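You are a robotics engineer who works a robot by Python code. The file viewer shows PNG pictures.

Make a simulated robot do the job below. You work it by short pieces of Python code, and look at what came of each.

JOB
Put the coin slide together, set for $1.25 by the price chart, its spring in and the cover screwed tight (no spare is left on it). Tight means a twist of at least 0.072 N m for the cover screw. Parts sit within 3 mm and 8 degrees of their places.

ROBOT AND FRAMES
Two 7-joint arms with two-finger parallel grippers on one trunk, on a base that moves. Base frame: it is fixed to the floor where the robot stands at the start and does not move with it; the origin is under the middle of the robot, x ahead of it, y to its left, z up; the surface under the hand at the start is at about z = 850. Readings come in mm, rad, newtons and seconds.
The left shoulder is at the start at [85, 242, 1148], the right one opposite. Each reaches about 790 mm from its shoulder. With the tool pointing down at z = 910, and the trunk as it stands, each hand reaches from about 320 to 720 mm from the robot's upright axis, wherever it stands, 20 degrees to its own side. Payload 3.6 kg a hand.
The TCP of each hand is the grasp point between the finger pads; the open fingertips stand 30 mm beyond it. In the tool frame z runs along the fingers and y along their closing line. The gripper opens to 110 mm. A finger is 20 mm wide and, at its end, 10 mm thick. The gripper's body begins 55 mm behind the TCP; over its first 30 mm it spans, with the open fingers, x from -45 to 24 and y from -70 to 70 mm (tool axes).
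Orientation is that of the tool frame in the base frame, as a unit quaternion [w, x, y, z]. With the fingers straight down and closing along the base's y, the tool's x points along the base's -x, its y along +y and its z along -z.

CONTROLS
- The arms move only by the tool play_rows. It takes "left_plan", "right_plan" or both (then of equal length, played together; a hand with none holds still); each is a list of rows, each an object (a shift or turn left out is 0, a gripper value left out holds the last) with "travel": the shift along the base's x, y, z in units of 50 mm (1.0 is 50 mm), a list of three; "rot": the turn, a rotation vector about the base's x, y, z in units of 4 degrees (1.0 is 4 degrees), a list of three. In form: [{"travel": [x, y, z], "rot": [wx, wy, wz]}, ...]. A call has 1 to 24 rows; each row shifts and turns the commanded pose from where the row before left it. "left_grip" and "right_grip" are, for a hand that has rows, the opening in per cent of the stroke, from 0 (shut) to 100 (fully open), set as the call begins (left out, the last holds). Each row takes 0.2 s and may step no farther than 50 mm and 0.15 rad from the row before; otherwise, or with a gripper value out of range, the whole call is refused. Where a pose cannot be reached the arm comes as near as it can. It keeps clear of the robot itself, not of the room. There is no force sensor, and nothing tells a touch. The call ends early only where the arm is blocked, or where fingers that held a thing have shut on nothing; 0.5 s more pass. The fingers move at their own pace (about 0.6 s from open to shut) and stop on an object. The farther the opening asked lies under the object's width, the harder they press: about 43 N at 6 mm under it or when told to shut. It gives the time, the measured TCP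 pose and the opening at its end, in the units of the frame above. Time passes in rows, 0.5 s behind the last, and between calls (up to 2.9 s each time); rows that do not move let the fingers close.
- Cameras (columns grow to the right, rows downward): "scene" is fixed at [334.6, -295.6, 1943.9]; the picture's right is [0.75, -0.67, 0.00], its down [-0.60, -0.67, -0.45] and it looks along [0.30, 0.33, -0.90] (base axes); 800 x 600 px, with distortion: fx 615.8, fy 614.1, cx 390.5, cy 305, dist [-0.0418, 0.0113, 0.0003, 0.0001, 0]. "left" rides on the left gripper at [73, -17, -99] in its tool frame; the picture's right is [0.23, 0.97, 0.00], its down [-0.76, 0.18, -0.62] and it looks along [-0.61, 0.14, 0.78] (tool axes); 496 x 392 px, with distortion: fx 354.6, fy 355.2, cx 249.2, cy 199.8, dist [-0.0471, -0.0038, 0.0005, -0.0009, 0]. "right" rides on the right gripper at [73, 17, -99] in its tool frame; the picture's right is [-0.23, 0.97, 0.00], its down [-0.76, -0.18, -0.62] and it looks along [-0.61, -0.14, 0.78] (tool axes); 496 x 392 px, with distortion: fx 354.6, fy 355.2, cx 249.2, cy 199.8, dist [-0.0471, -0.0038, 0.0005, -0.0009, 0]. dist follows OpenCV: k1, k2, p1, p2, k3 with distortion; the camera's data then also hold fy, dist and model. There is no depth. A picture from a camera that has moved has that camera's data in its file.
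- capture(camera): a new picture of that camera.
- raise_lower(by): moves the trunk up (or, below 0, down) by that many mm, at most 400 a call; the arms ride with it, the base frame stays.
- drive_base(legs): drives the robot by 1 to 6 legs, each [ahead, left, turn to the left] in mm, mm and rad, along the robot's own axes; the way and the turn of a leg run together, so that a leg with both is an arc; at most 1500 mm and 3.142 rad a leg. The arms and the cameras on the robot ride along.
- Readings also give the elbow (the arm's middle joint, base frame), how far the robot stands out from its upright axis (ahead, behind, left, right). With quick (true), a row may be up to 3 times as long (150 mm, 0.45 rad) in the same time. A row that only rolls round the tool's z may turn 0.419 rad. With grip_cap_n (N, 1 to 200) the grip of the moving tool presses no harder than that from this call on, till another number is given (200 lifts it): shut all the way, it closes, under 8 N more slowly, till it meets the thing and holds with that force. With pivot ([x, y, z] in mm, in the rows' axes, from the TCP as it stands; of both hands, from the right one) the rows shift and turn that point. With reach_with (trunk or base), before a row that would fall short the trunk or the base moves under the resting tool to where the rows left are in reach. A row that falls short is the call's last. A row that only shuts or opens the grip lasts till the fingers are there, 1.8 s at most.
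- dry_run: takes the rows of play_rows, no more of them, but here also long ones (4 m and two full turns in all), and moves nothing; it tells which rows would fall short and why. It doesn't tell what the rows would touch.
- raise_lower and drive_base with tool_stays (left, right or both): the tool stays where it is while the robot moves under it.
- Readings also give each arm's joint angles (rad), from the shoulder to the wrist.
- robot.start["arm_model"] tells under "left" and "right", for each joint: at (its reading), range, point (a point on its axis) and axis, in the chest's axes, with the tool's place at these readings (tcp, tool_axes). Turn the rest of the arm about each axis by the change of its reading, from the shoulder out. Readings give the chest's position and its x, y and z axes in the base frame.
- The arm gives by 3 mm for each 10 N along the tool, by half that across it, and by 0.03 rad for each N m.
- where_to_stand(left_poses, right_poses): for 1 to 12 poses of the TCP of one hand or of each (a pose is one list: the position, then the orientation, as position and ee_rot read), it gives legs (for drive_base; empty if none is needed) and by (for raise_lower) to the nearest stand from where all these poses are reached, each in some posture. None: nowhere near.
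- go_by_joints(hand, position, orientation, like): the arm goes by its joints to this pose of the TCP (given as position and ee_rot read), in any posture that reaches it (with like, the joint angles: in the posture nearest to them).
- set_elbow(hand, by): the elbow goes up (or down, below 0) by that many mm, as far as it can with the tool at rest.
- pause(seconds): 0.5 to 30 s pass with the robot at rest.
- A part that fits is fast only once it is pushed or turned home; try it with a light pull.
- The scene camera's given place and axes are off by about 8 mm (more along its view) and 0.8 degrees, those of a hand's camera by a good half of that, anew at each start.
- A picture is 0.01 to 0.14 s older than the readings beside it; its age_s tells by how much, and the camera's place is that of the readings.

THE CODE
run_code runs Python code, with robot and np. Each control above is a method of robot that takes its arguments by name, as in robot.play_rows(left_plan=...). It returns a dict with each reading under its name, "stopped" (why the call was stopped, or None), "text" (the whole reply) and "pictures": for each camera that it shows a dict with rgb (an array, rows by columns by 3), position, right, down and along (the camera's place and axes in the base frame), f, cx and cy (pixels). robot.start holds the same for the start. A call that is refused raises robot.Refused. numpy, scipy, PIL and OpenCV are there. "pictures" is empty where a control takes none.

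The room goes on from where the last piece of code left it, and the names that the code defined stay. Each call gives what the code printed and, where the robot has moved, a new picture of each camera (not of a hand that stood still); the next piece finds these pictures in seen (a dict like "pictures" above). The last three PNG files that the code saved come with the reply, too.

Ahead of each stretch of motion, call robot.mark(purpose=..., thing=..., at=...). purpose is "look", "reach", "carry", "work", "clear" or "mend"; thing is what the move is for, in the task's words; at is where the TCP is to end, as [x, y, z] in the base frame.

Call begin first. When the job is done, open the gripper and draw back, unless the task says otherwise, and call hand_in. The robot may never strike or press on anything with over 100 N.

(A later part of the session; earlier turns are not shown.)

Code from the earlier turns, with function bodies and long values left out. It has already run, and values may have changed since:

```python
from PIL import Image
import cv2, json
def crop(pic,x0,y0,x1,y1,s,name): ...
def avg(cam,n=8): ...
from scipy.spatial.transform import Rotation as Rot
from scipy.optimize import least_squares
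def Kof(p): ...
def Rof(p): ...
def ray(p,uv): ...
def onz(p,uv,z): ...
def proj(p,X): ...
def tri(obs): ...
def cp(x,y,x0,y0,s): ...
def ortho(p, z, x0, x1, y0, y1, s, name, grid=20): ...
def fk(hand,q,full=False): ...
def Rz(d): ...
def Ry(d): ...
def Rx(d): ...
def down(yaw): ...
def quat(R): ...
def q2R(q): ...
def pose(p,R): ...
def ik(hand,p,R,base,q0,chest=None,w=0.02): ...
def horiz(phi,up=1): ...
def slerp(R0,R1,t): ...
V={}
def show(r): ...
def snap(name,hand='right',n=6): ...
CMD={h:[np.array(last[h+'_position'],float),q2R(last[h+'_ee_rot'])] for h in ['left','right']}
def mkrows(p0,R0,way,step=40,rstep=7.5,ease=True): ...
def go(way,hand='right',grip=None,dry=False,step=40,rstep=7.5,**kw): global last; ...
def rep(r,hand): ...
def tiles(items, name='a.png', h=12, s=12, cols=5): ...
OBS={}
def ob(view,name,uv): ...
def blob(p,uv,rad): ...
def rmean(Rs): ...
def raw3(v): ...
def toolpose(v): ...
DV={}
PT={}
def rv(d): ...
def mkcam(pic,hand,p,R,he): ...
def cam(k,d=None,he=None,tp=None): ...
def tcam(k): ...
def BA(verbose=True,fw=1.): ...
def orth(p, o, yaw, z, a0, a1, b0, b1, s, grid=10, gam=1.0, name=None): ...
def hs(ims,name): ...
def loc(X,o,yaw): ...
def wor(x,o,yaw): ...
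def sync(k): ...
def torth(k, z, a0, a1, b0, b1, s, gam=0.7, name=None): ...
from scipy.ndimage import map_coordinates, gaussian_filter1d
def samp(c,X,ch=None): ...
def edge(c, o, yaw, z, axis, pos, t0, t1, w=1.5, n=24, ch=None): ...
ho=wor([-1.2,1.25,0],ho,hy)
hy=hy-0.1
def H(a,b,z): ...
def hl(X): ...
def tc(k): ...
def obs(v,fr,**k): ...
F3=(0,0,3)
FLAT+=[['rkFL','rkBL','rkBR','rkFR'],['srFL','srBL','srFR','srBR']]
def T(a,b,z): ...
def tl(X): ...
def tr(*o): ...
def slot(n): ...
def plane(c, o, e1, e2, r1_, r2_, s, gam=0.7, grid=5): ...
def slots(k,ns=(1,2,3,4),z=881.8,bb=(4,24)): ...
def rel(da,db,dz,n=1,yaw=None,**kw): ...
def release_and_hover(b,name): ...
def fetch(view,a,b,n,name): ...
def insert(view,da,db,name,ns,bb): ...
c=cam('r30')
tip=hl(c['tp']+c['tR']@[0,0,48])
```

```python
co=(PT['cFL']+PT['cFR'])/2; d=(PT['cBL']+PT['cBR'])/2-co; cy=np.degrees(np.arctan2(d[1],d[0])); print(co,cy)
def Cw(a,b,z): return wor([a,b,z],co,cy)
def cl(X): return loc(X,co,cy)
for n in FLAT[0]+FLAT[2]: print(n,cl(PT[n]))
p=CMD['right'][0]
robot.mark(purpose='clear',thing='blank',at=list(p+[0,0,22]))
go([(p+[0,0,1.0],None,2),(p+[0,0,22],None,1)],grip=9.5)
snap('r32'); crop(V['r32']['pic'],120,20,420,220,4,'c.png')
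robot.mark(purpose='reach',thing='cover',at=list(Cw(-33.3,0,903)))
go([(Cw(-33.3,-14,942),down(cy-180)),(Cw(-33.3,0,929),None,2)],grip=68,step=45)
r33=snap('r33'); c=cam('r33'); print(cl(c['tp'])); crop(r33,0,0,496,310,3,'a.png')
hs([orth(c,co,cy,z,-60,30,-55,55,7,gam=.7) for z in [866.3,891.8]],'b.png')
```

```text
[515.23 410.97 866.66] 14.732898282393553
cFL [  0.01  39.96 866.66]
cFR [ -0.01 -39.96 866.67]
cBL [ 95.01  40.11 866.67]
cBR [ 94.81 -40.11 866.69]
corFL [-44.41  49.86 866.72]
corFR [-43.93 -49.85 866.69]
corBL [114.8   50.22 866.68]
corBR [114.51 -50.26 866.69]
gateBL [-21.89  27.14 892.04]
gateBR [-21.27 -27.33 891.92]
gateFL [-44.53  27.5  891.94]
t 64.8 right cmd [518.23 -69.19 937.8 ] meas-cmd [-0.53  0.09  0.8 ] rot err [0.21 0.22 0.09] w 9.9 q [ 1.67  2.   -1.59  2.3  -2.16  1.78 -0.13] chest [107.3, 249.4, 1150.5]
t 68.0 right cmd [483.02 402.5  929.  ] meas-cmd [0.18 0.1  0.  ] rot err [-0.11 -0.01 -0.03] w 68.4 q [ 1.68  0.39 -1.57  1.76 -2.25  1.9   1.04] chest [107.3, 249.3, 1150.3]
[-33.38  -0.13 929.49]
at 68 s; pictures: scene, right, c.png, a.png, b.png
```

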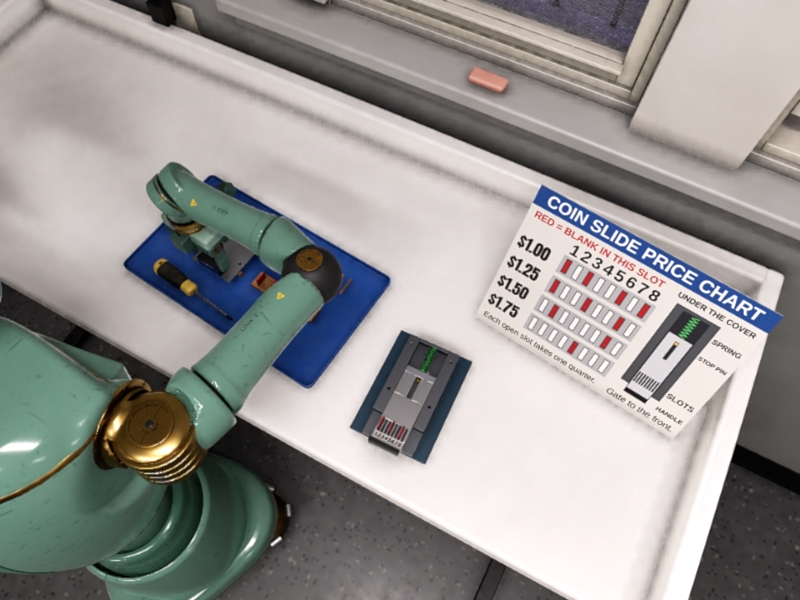

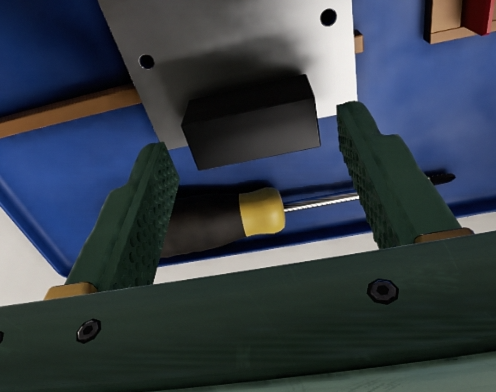

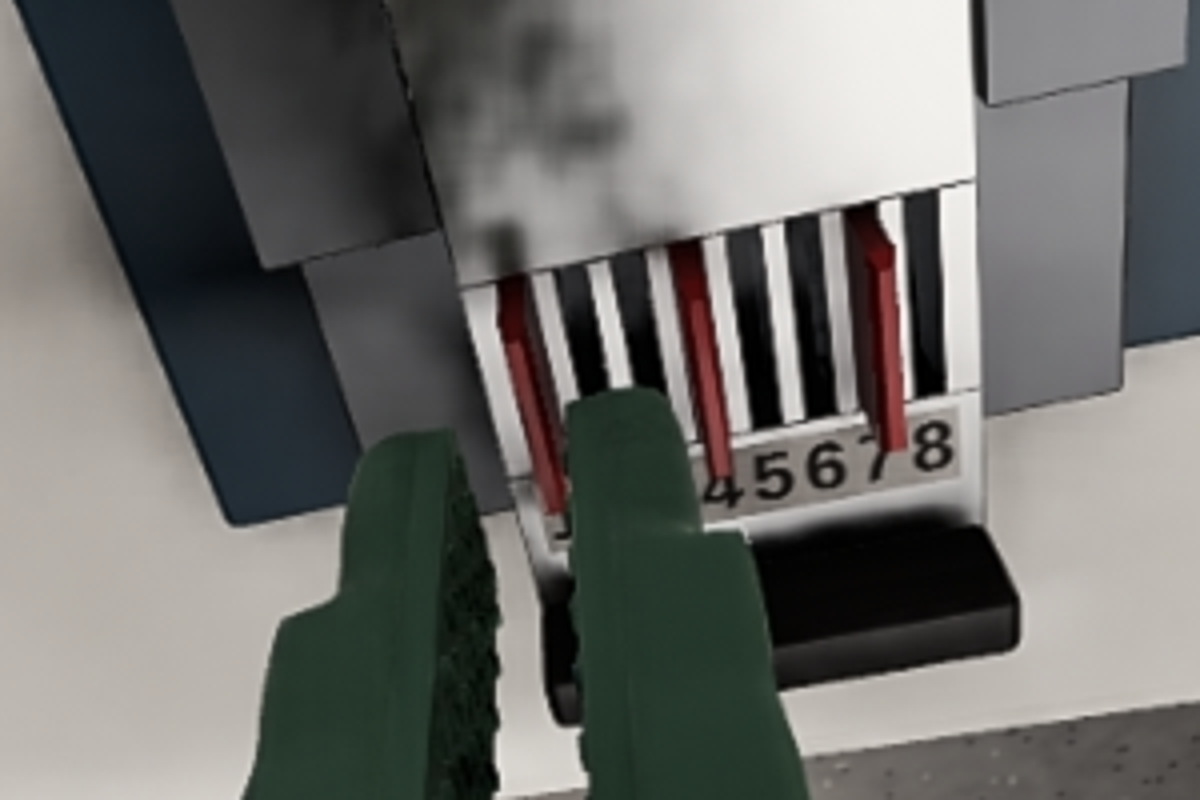

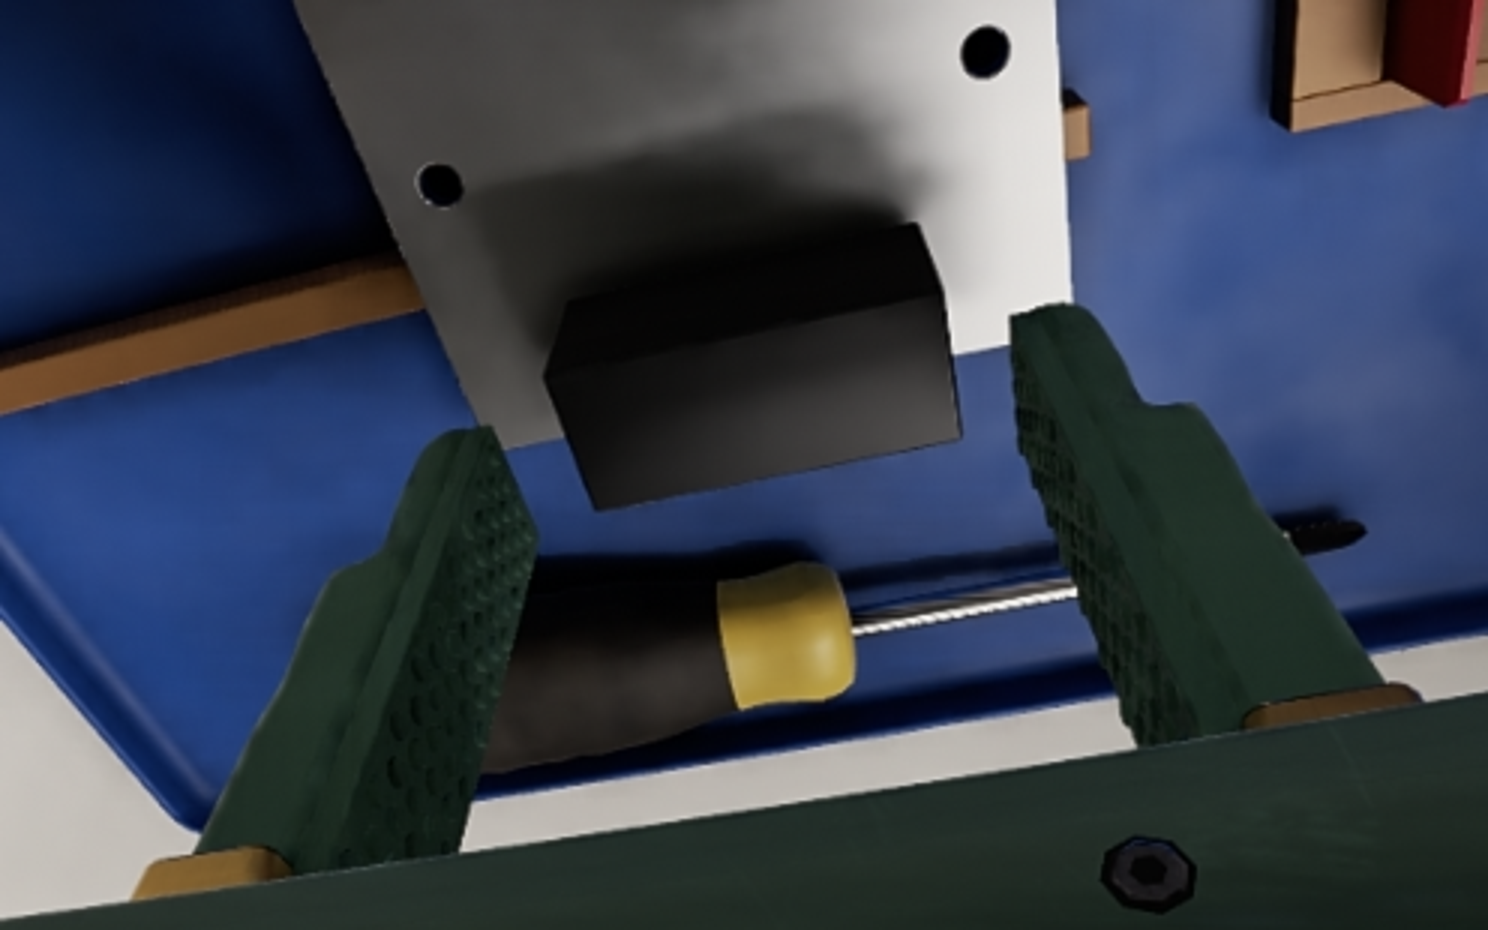

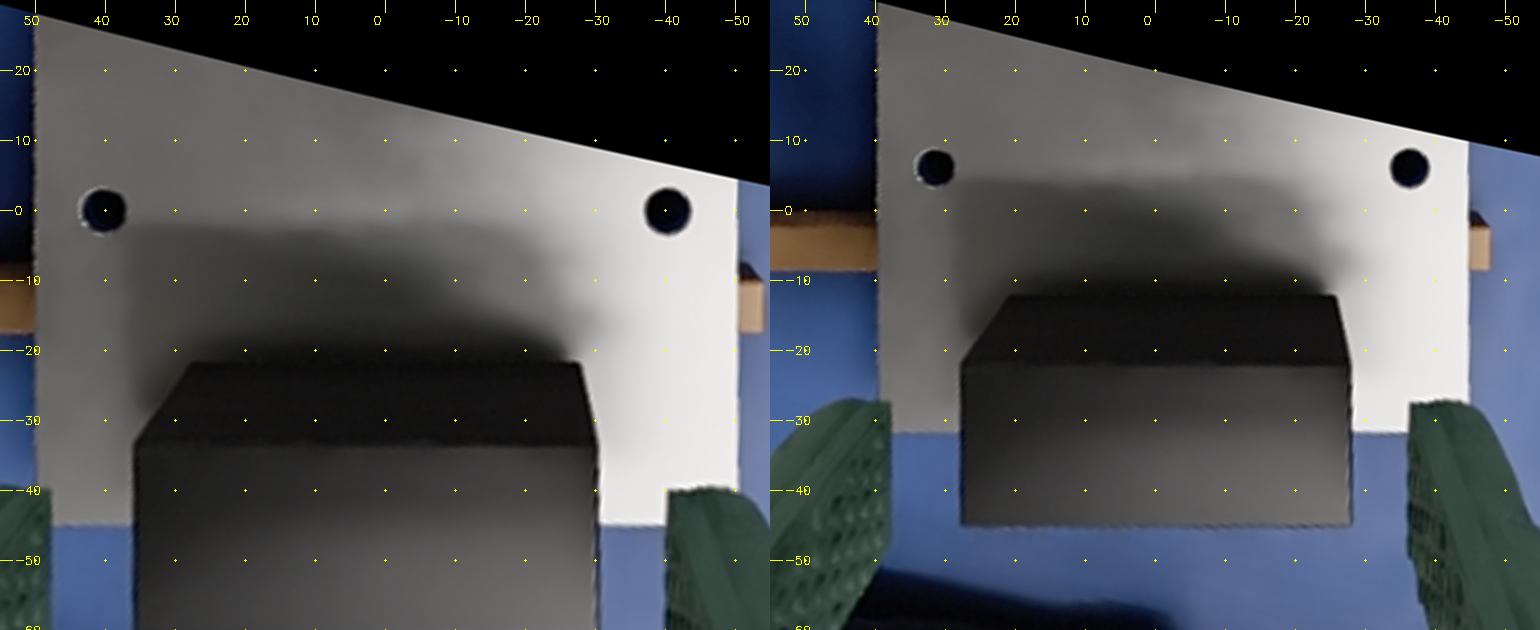

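```python
ob('r33','cFL',blob(r33,cp(440,185,*F3),10)); ob('r33','cFR',blob(r33,cp(985,52,*F3),11)); obs('r33',F3,gateBL=(544,377),gateBR=(944,291),gateFL=(596,511),rkFL=(1291,132))
sync('r33')
go([(Cw(-33.0,-0.1,901),down(cy-180),2)])
go([(CMD['right'][0],None,1)],grip=0,grip_cap_n=200)
snap('r34')
robot.mark(purpose='carry',thing='cover',at=list(H(-33.3,0,920.5)))
go([(Cw(-33,0,915),None,1),(Cw(-33,-10,945),None,1),(H(-33.3,16,948),down(hy-180)),(H(-33.3,0,934.5),None,2)],step=42)
r35=snap('r35'); c=cam('r35'); print(hl(c['tp'])); crop(r35,0,0,496,310,3,'a.png')
hs([torth(k,34.5,-50,70,-60,60,6.3) for k in ['r34','r35']],'b.png')
```

```text
sync r33 actual-cmd [-0.04 -0.15  0.49] [-0.06  0.   -0.05]
t 69.3 right cmd [483.34 402.48 901.  ] meas-cmd [ 0.36 -0.18  0.4 ] rot err [ 0.    0.   -0.03] w 68.4 q [ 1.62  0.38 -1.59  1.75 -2.29  1.85  1.05] chest [107.2, 249.5, 1150.3]
t 70.6 right cmd [483.34 402.48 901.  ] meas-cmd [-0.94 -0.28  0.  ] rot err [-0.11 -0.01  0.09] w 55.4 q [ 1.62  0.38 -1.59  1.75 -2.29  1.85  1.05] chest [107.2, 249.5, 1150.3]
t 74.1 right cmd [556.63 -77.99 934.5 ] meas-cmd [ 0.77  0.99 -1.3 ] rot err [ 0.07  0.25 -0.27] w 55.4 q [ 1.72  1.92 -1.64  2.15 -2.17  1.79 -0.19] chest [107.3, 249.1, 1153.5]
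[-32.85   0.44 933.  ]
at 74 s; pictures: scene, right, a.png, b.png
```

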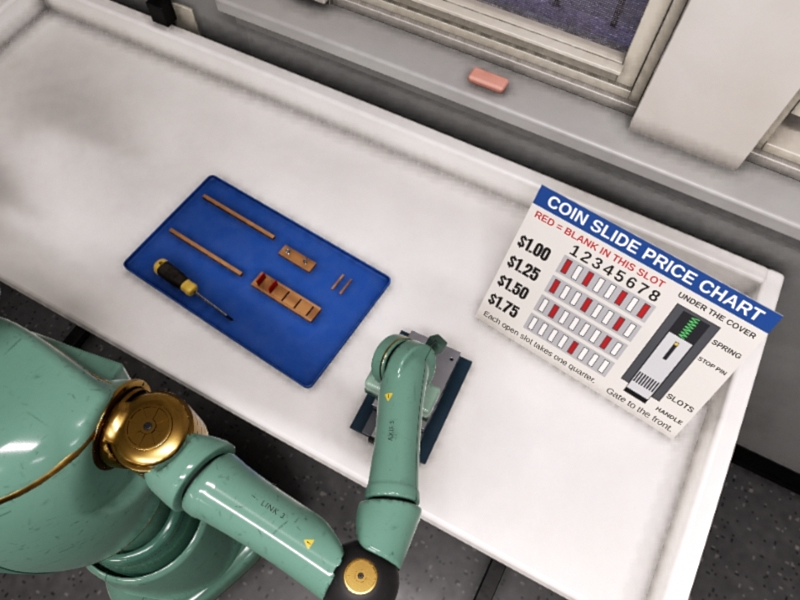

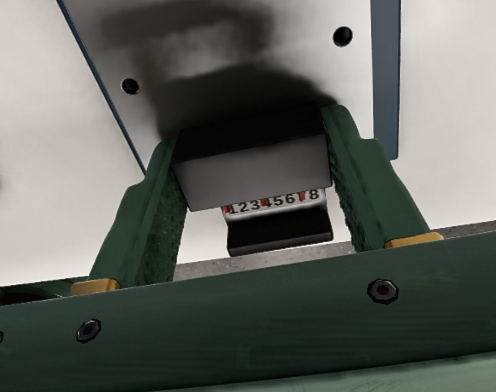

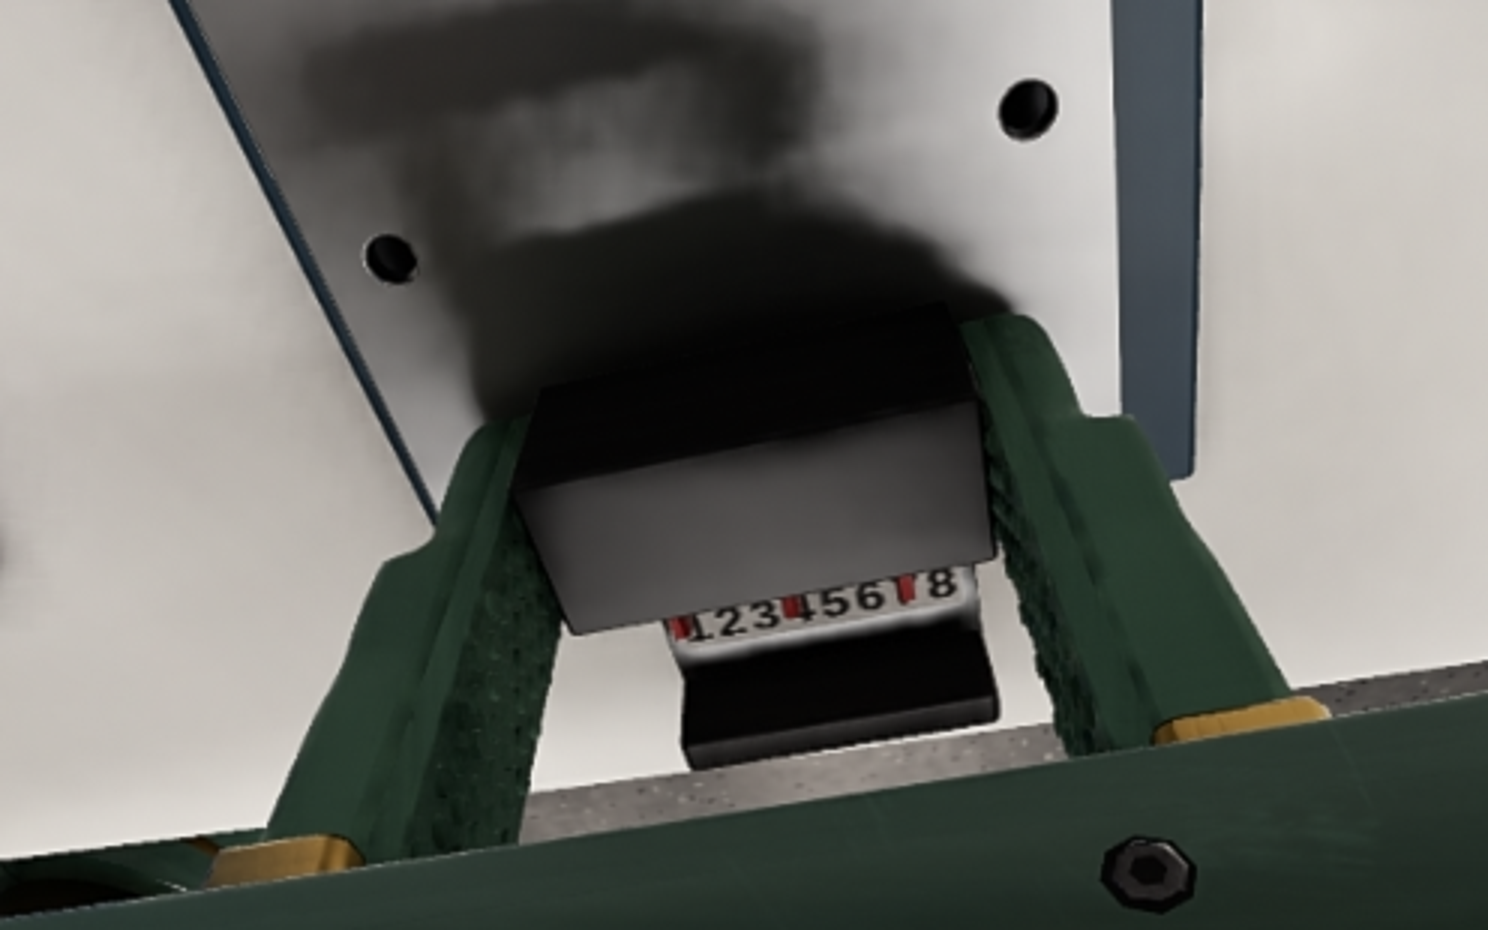

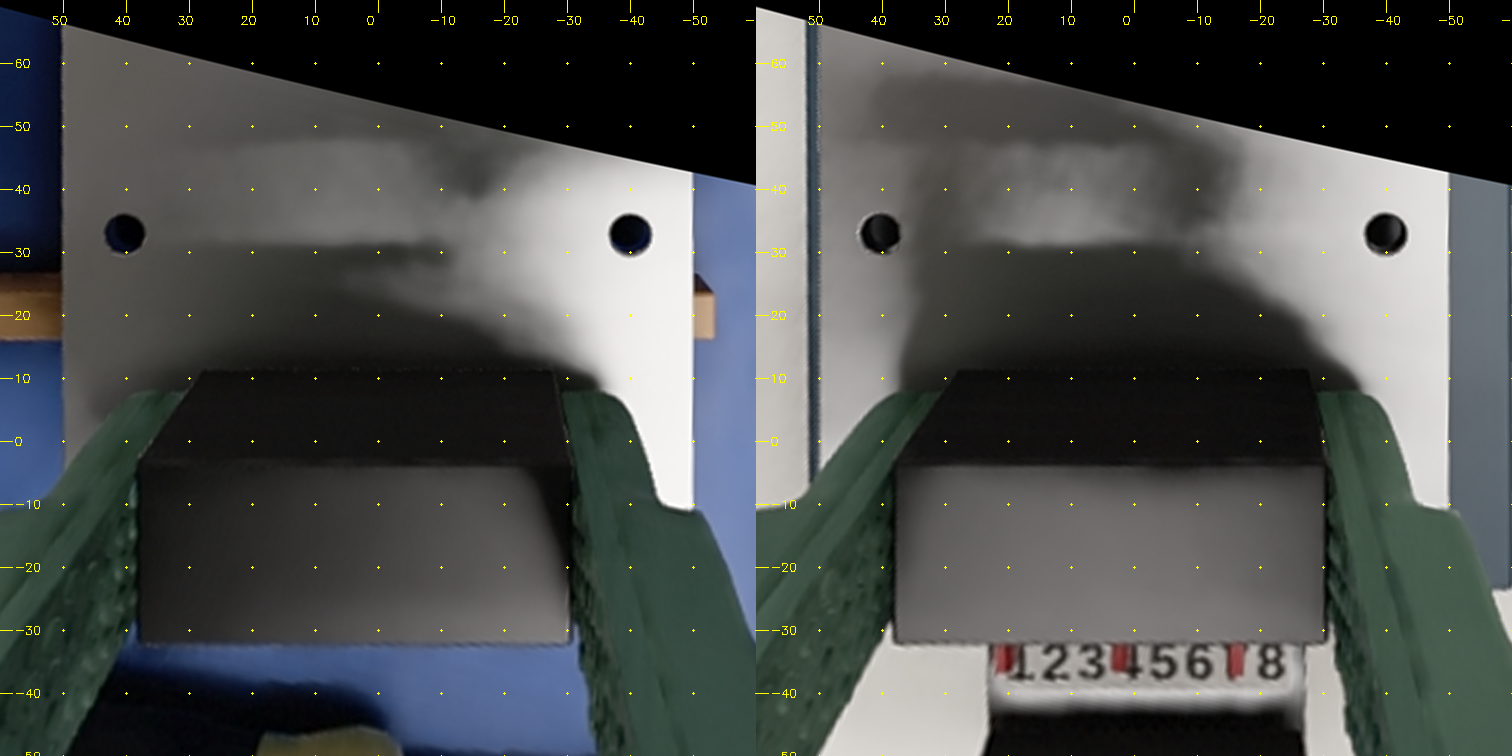

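```python
def circ(c,o,yaw,z,a,b,r0=3.2,w=1.2):
    th=np.linspace(0,2*np.pi,48,endpoint=False)
    for it in range(2):
        s=np.linspace(r0-w,r0+w,49); TH,Sx=np.meshgrid(th,s,indexing='ij')
        L=np.stack([a+Sx*np.cos(TH),b+Sx*np.sin(TH),0*TH+z],-1); G=samp(c,wor(L.reshape(-1,3),o,yaw).reshape(L.shape))
        e=s[gaussian_filter1d(np.sqrt(G.clip(0)),3,axis=1,order=1).argmax(1)]; x=a+e*np.cos(th); y=b+e*np.sin(th)
        r=least_squares(lambda p:np.hypot(x-p[0],y-p[1])-p[2],[a,b,r0],loss='soft_l1',f_scale=.08); a,b,r0=r.x
    return r.x
def basem(k):
    c=cam(k); zb=855.6
    print(k,'base',edge(c,ho,hy,zb,'a',74.5,-55,-8,2),edge(c,ho,hy,zb,'a',-74.5,-85,-35,2),edge(c,ho,hy,zb,'b',-90,-73.3,-70.8,2.5,4))
for k in ['r8','r9','r27','r28a','r30']:
    basem(k); c=cam(k); print('   rails',edge(c,ho,hy,882,'a',49.6,-44,-8,2),edge(c,ho,hy,882,'a',-49.6,-44,-25,2),edge(c,ho,hy,882,'b',-45,-44,-33,2))
print('hole r9',circ(cam('r9'),ho,hy,882,0,40,2.9))
def coverm(k):
    basem(k); c=cam(k); t=tc(k)
    hL=circ(t,(0,0),0,-34.4,33,40); hR=circ(t,(0,0),0,-34.4,33,-40); print('in tool',hL,hR,edge(t,(0,0),0,-34.4,'a',50,0,60,.8),edge(t,(0,0),0,-34.4,'a',-50,-8,40))
    for x,y in [(33,40),(33,-40),(128,40),(128,-40)]: print(hl(c['tp']+c['tR']@[x,-y,34.4]),end=' ')
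    print('rot',np.degrees(Rot.from_matrix(Rz(-hy)@c['tR']@down(-180).T).as_rotvec()))
coverm('r35'); print(edge(cam('r35'),ho,hy,855.6,'a',74.5,-60,20,1.5),edge(cam('r35'),ho,hy,855.6,'a',-74.5,-85,-5,1.5))
for k in ['r16','r19']:
    c=cam(k); print(k,edge(c,ho,hy,855.6,'a',74,20,115,2.5),edge(c,ho,hy,855.6,'a',-75,-10,115,2.5),edge(c,ho,hy,882,'a',49,35,110,2),edge(c,ho,hy,882,'a',-50,0,110,2))
```

```text
r8 base (74.37, 0.03, 0.02) (-74.97, 0.11, 0.06) (-90.03, 2.18, 0.09)
   rails (49.44, -0.09, 0.04) (-49.95, 0.16, 0.04) (-45.08, -0.19, 0.06)
r9 base (74.51, 0.05, 0.02) (-74.9, 0.09, 0.06) (-90.03, 0.88, 0.05)
   rails (49.51, 0.0, 0.08) (-49.96, -0.22, 0.03) (-45.07, 0.34, 0.06)
r27 base (74.79, 0.03, 0.01) (-74.5, 0.01, 0.07) (-89.21, 2.03, 0.05)
   rails (49.92, 0.01, 0.04) (-49.52, 0.37, 0.05) (-44.42, -0.03, 0.06)
r28a base (75.1, 0.02, 0.02) (-74.65, 0.05, 0.06) (-89.89, -4.61, 0.02)
   rails (50.06, -0.05, 0.04) (-49.69, -0.33, 0.05) (-45.01, -0.06, 0.05)
r30 base (74.69, 0.04, 0.02) (-74.69, 0.19, 0.1) (-89.85, -0.75, 0.03)
   rails (49.79, -0.08, 0.04) (-49.72, 0.25, 0.05) (-44.43, 0.18, 0.06)
hole r9 [-0.45 39.64  2.85]
r35 base (74.24, 0.01, 0.02) (-74.32, -0.06, 0.06) (-88.36, 4.6, 0.14)
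in tool [33.   40.23  3.  ] [ 32.78 -40.     3.28] (49.91, 0.57, 0.15) (-49.89, -0.11, 0.05)
[  0.26  40.31 898.56] [ -0.17 -39.69 898.45] [ 95.26  39.8  898.28] [ 94.83 -40.2  898.17] rot [ 0.08  0.17 -0.31]
(74.24, 0.02, 0.03) (-74.33, -0.03, 0.06)
r16 (74.28, -0.02, 0.03) (-75.28, 0.09, 0.06) (49.3, -0.13, 0.29) (-50.31, 0.05, 0.06)
r19 (74.32, -0.02, 0.04) (-75.27, 0.09, 0.06) (49.31, -0.14, 0.32) (-50.36, 0.11, 0.06)
at 74 s; pictures: none, as the robot has not moved
```

```python
sync('r35'); p,R=CMD['right']
p1=p+Rz(hy)@[0.5,-0.5,-2.5]
go([(p1,Rz(0.38)@R,1),(p1+[0,0,-6.5],None,2)])
r36=snap('r36'); coverm('r36'); print(hl(cam('r36')['tp']))
s=avg('scene'); crop(s,380,315,490,425,9,'c.png')
```

```text
sync r35 actual-cmd [ 0.25  0.58 -1.5 ] [ 0.01  0.19 -0.31]
t 75.0 right cmd [557.52 -77.68 924.  ] meas-cmd [-0.52 -2.12  1.6 ] rot err [0.29 0.11 0.24] w 55.4 q [ 1.72  1.91 -1.67  2.14 -2.17  1.75 -0.18] chest [107.4, 249.2, 1153.5]
r36 base (74.51, 0.04, 0.03) (-74.56, 0.15, 0.07) (-89.59, -7.14, 0.01)
in tool [32.91 40.11  3.06] [ 32.83 -40.02   3.23] (49.86, 0.35, 0.13) (-49.9, -0.08, 0.05)
[  0.05  39.97 890.7 ] [  0.4  -40.03 890.26] [ 95.05  40.38 890.45] [ 95.4  -39.62 890.02] rot [0.31 0.15 0.25]
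[-32.69  -0.36 924.96]
at 75 s; pictures: scene, right, c.png
```

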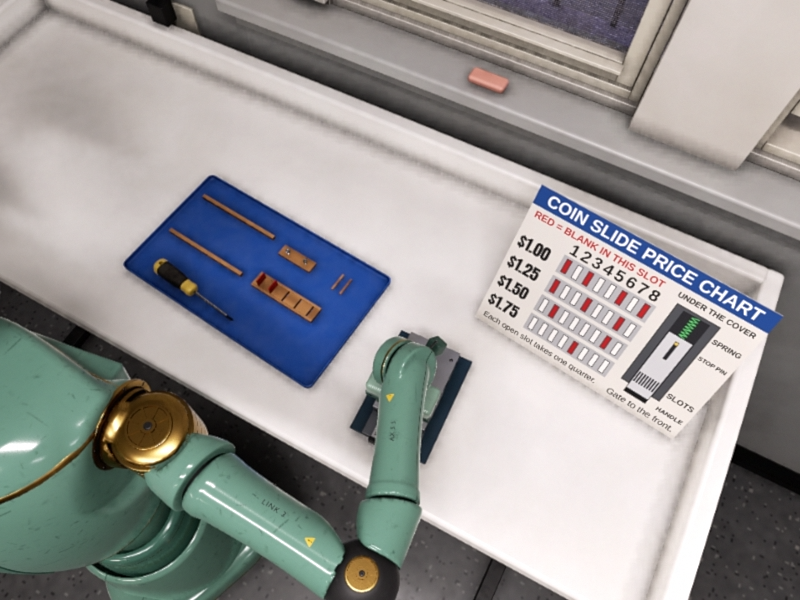

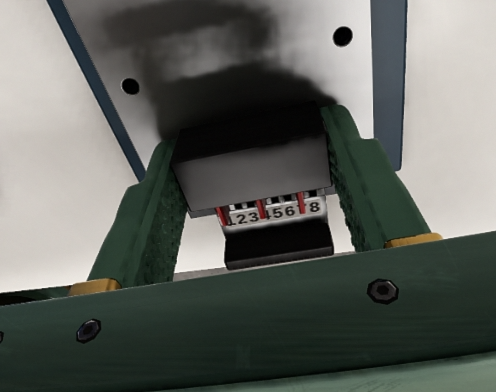

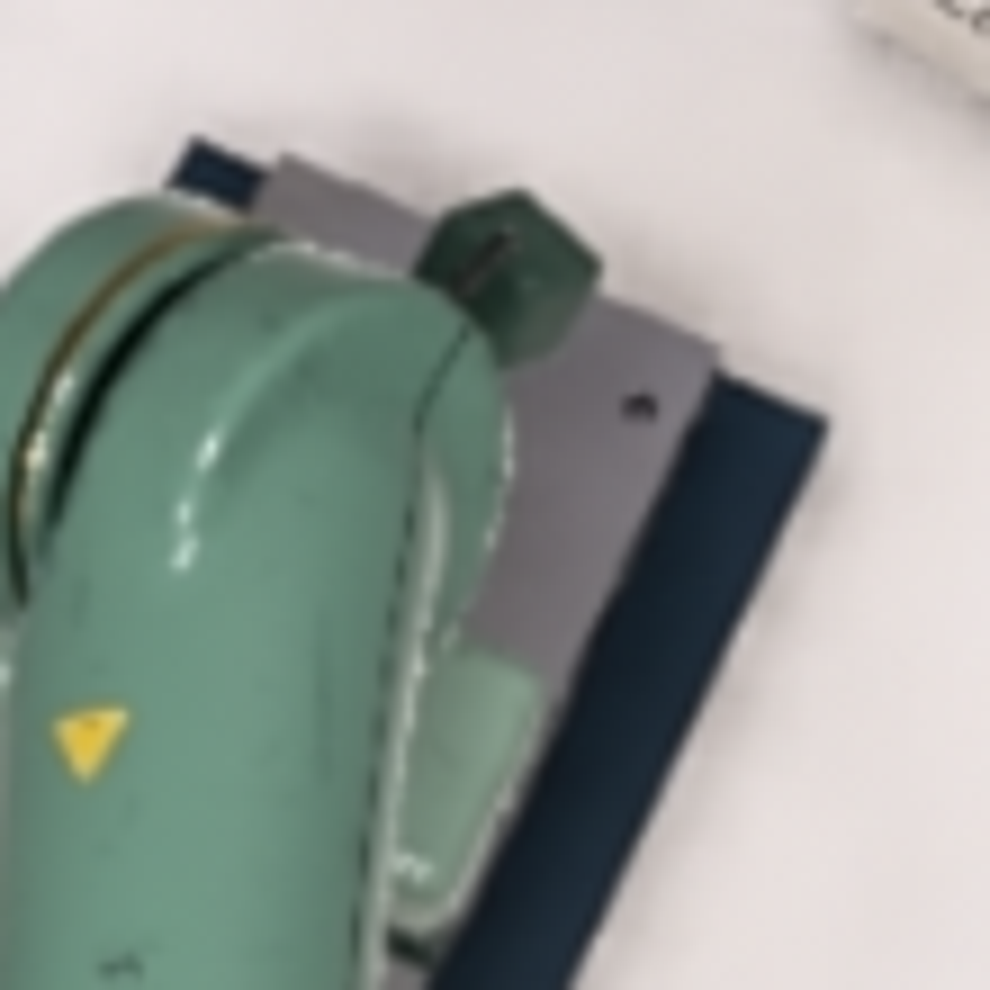

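```python
p,R=CMD['right']
go([(p+Rz(hy)@[-0.4,0.05,-6.0],Rz(-0.1)@R,2)])
r37=snap('r37'); coverm('r37'); print(hl(cam('r37')['tp']))
s=avg('scene'); crop(s,380,315,490,425,9,'c.png')
hs([torth('r37',34.4,23,43,b-10,b+10,30,gam=.5) for b in [40,-40]],'b.png')
```

```text
t 75.7 right cmd [557.13 -77.79 918.  ] meas-cmd [-1.73 -0.21  3.2 ] rot err [ 0.08 -0.05  0.23] w 55.4 q [ 1.71  1.91 -1.68  2.14 -2.17  1.73 -0.17] chest [107.1, 249.3, 1153.5]
r37 base (74.8, 0.05, 0.02) (-74.8, 0.14, 0.09) (-90.55, -8.4, 0.0)
in tool [32.94 40.08  3.05] [ 32.82 -40.     3.23] (49.83, 0.22, 0.1) (-49.9, -0.08, 0.04)
[ -1.27  40.32 885.9 ] [ -0.95 -39.68 885.74] [ 93.73  40.7  885.79] [ 94.05 -39.3  885.62] rot [0.12 0.07 0.23]
[-34.06   0.11 920.26]
at 76 s; pictures: scene, right, c.png, b.png
```

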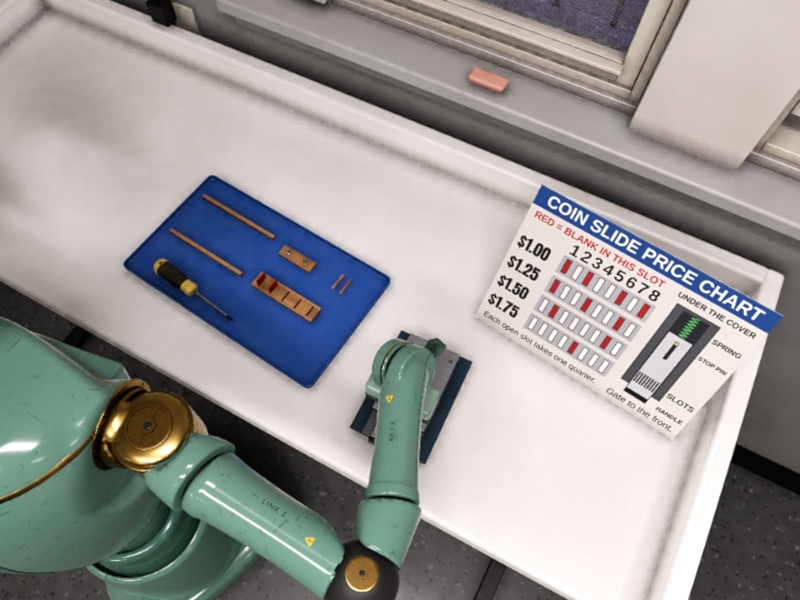

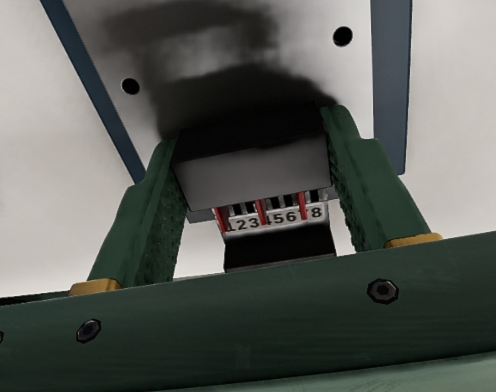

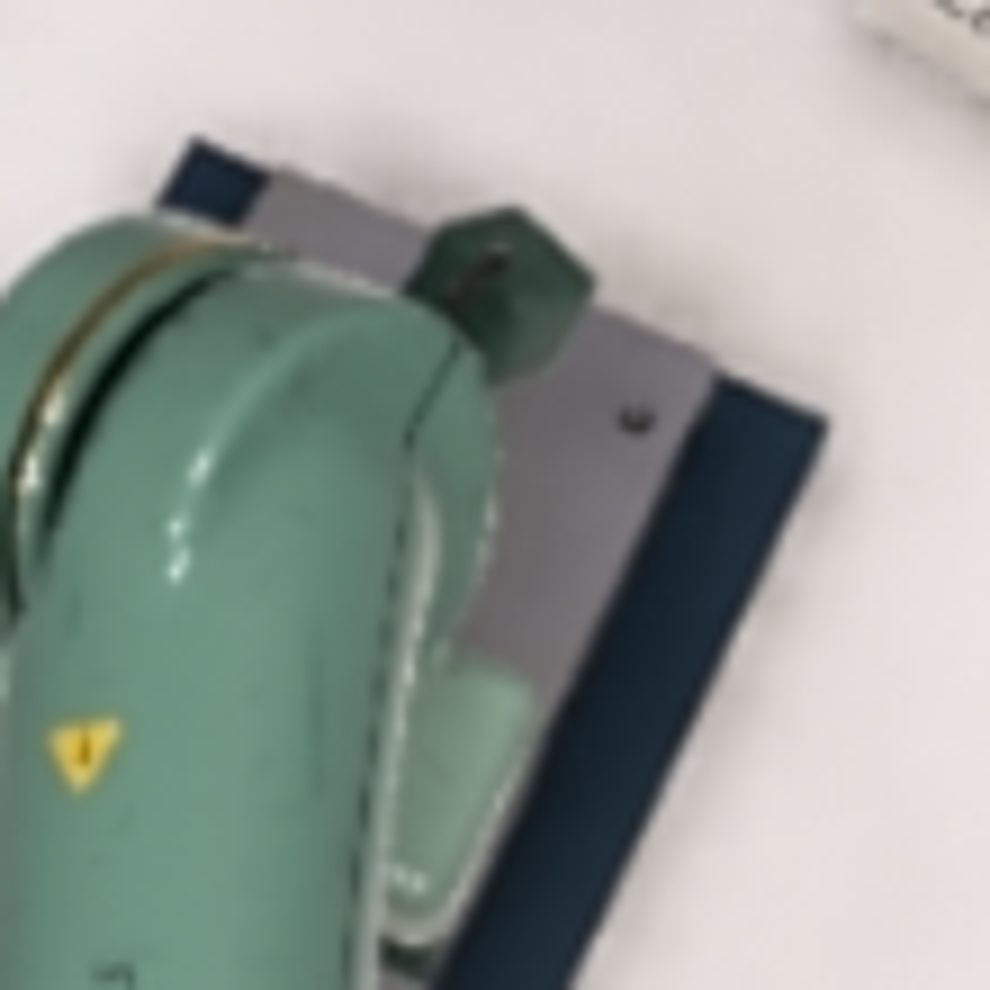

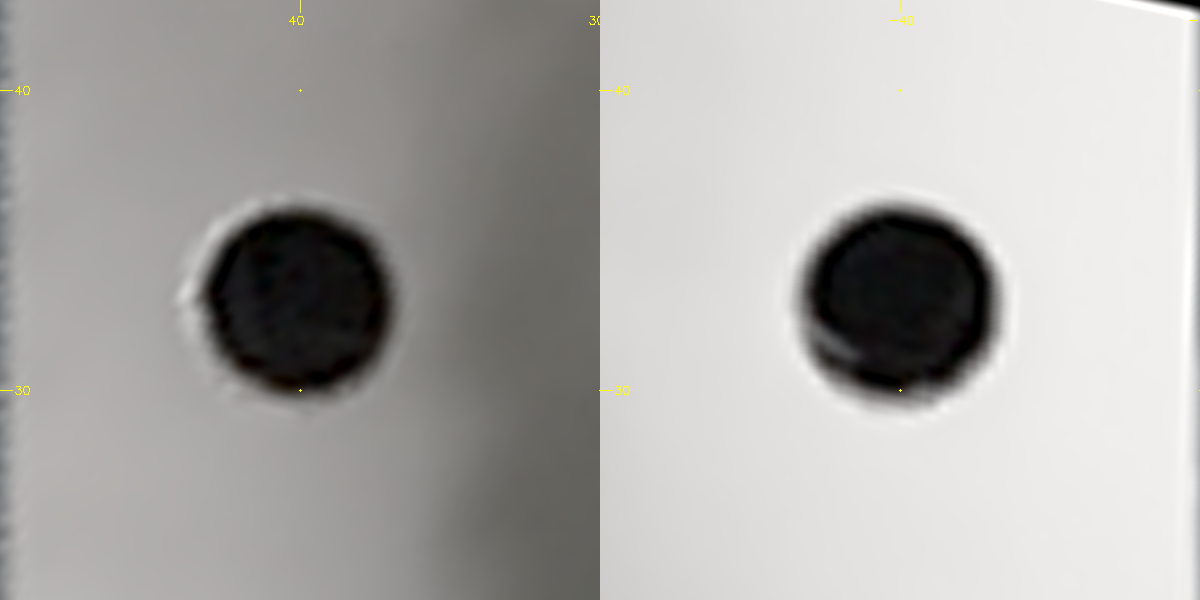

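```python
X,e=tr(('r12',(90,0,5),(1323,511)),('r13',(90,20,4.5),(1287,500)),('r15',(0,0,1),(344.5,77.5))); print('screw2 top',tl(X),e); S2=X
p=CMD['right'][0]
robot.mark(purpose='clear',thing='cover',at=list(p+[0,0,34]))
go([(p+[0,0,1.5],None,2),(p+[0,0,34],None,2)],grip=70)
snap('r38'); crop(V['r38']['pic'],0,0,496,310,3,'c.png')
robot.mark(purpose='reach',thing='cover screw',at=[S2[0],S2[1],895])
go([((S2[0]-4,S2[1]-25,940),down(-45)),((S2[0],S2[1],910),None,2)],grip=18,step=45,rstep=8.3)
r39=snap('r39'); c=cam('r39'); print(tl(c['tp'])); crop(r39,130,20,370,200,6,'a.png')
```

```text
screw2 top [ 48.36  -3.1  870.98] [1.26, 0.82, 0.71]
t 77.2 right cmd [557.13 -77.79 952.  ] meas-cmd [-0.93  0.19  2.2 ] rot err [ 0.22 -0.14  0.23] w 70.4 q [ 1.72  1.93 -1.56  2.15 -2.17  1.88 -0.24] chest [107.2, 249.2, 1150.9]
t 80.8 right cmd [627.56 289.27 910.  ] meas-cmd [-1.36 -0.57  0.5 ] rot err [-0.32  0.13  0.23] w 18.2 q [ 1.69  0.74 -1.63  1.64 -2.17  1.78 -1.49] chest [106.8, 249.6, 1151.4]
[ 46.55  -3.49 911.07]
at 81 s; pictures: scene, right, c.png, a.png
```

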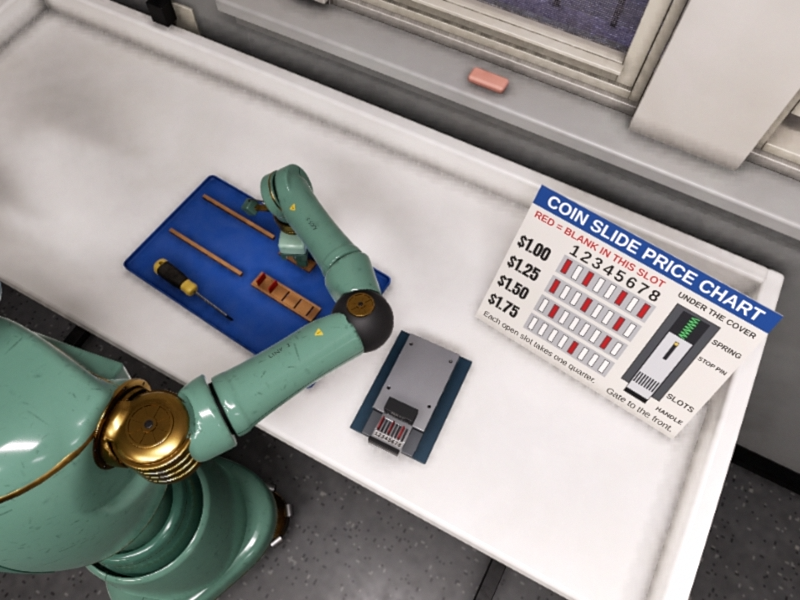

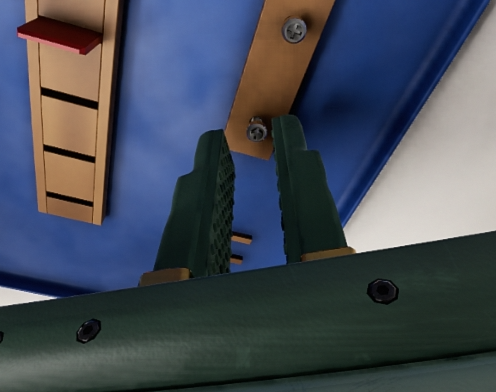

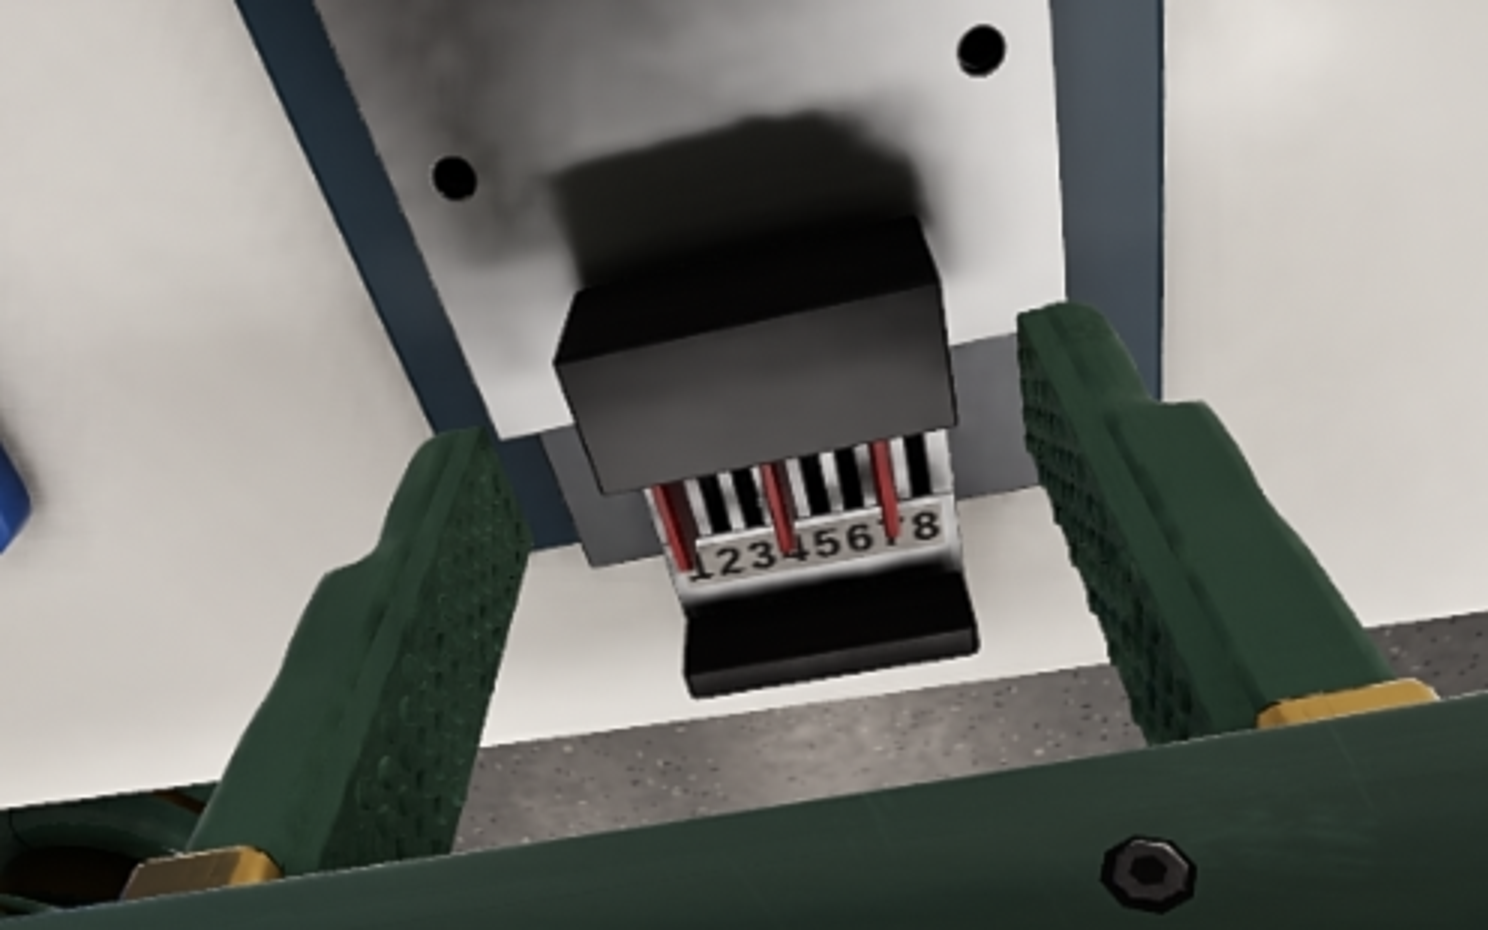

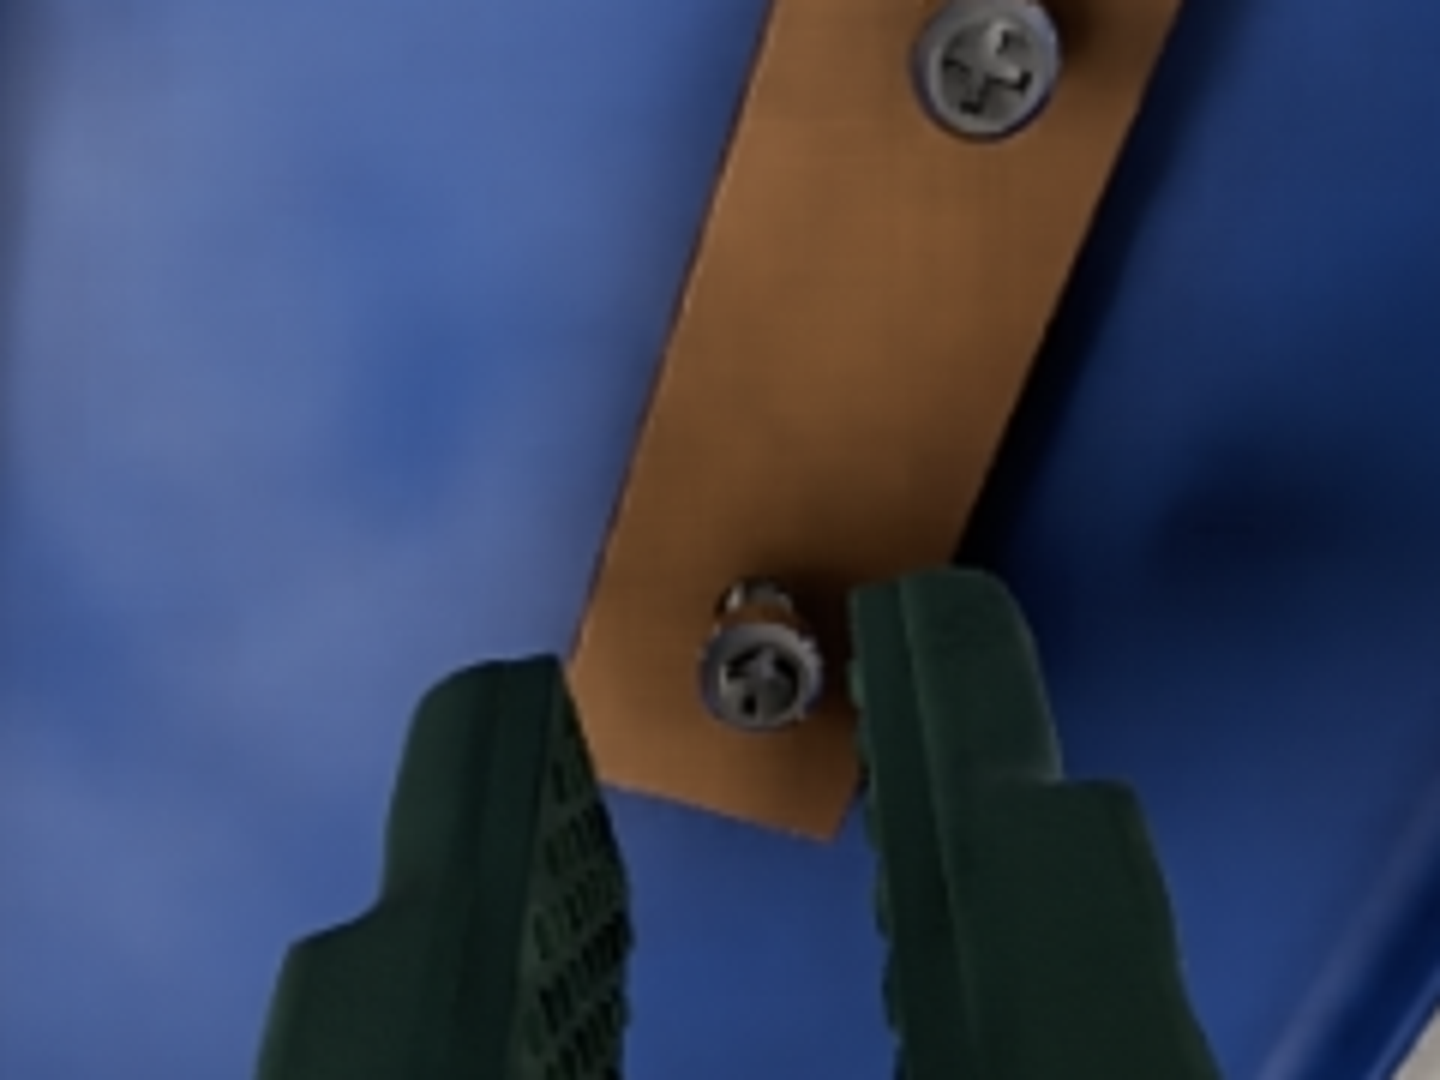

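```python
obs('r39',(130,20,6),srBR=(836,842))
ob('r39','rkBR',(102,224.5)); ob('r39','rkFR',(38.5,210.5))
obs('r13',(90,20,4.5),srFR=(1137,634)); ob('r13','rkFL',(60.3,40.3)); ob('r13','srBR',(401,147.5))
tiles([(V[v]['pic'],uv,v+' '+n) for (v,n),uv in OBS.items() if v in('r39','r13')],'c.png',h=10,cols=6)
BA(False); print(DV['r39'],DV['r13'])
def ring(o,r,R=np.eye(3),n=40):
    t=np.linspace(0,2*np.pi,n); return np.array(o,float)+np.c_[r*np.cos(t),r*np.sin(t),0*t]@R.T
def over(c,X0,curves,h=22,s=11,gam=.7):
    uv=proj(c,X0); n=2*h*s; g=(np.arange(n)-n/2)/s; X,Y=np.meshgrid(g+uv[0],g+uv[1])
    im=cv2.remap((255*(np.asarray(c['rgb'],np.float32)/255)**gam).astype(np.float32),X.astype(np.float32),Y.astype(np.float32),cv2.INTER_CUBIC).clip(0,255).astype(np.uint8).copy()
    cols=[(255,0,255),(0,255,255),(255,255,0),(0,255,0),(255,0,0)]
    for i,cu in enumerate(curves):
        for q in (proj(c,cu).reshape(-1,2)-uv)*s+n/2: cv2.circle(im,(int(round(q[0])),int(round(q[1]))),1,cols[i%5],-1)
    return im
def scr(o,zt): return [ring([o[0],o[1],zt-1],4.4),ring([o[0],o[1],zt-3.5],4.4),ring([o[0],o[1],858.7],2.5,n=20)]
o=T(48.0,-1.5,0)
A=np.hstack([over(cam(k),o+[0,0,866],scr(o,868.5)) for k in ['r12','r13','r39']])
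o=T(48.0,41,0)
B=np.hstack([over(cam(k),o+[0,0,866],scr(o,868.5)) for k in ['r2','r13','r39']])
Image.fromarray(np.vstack([A,B])).save('a.png')
```

```text
{'right': array([-1.11, -1.87,  2.13, -0.05, -0.41, -0.16]), 'left': array([-2.06,  2.12,  2.89, -0.32, -0.1 , -0.06]), 'scene': array([ 1.75, -0.17,  1.37, -0.3 ,  0.1 ,  0.13])} [-0.33  0.57] sd [0.26 0.22 0.32 0.06 0.07 0.05]
[-0.27 -0.05  0.29 -0.03  0.02 -0.01] [-0.17 -0.31 -0.33 -0.01  0.02  0.01]
at 81 s; pictures: c.png, a.png
```

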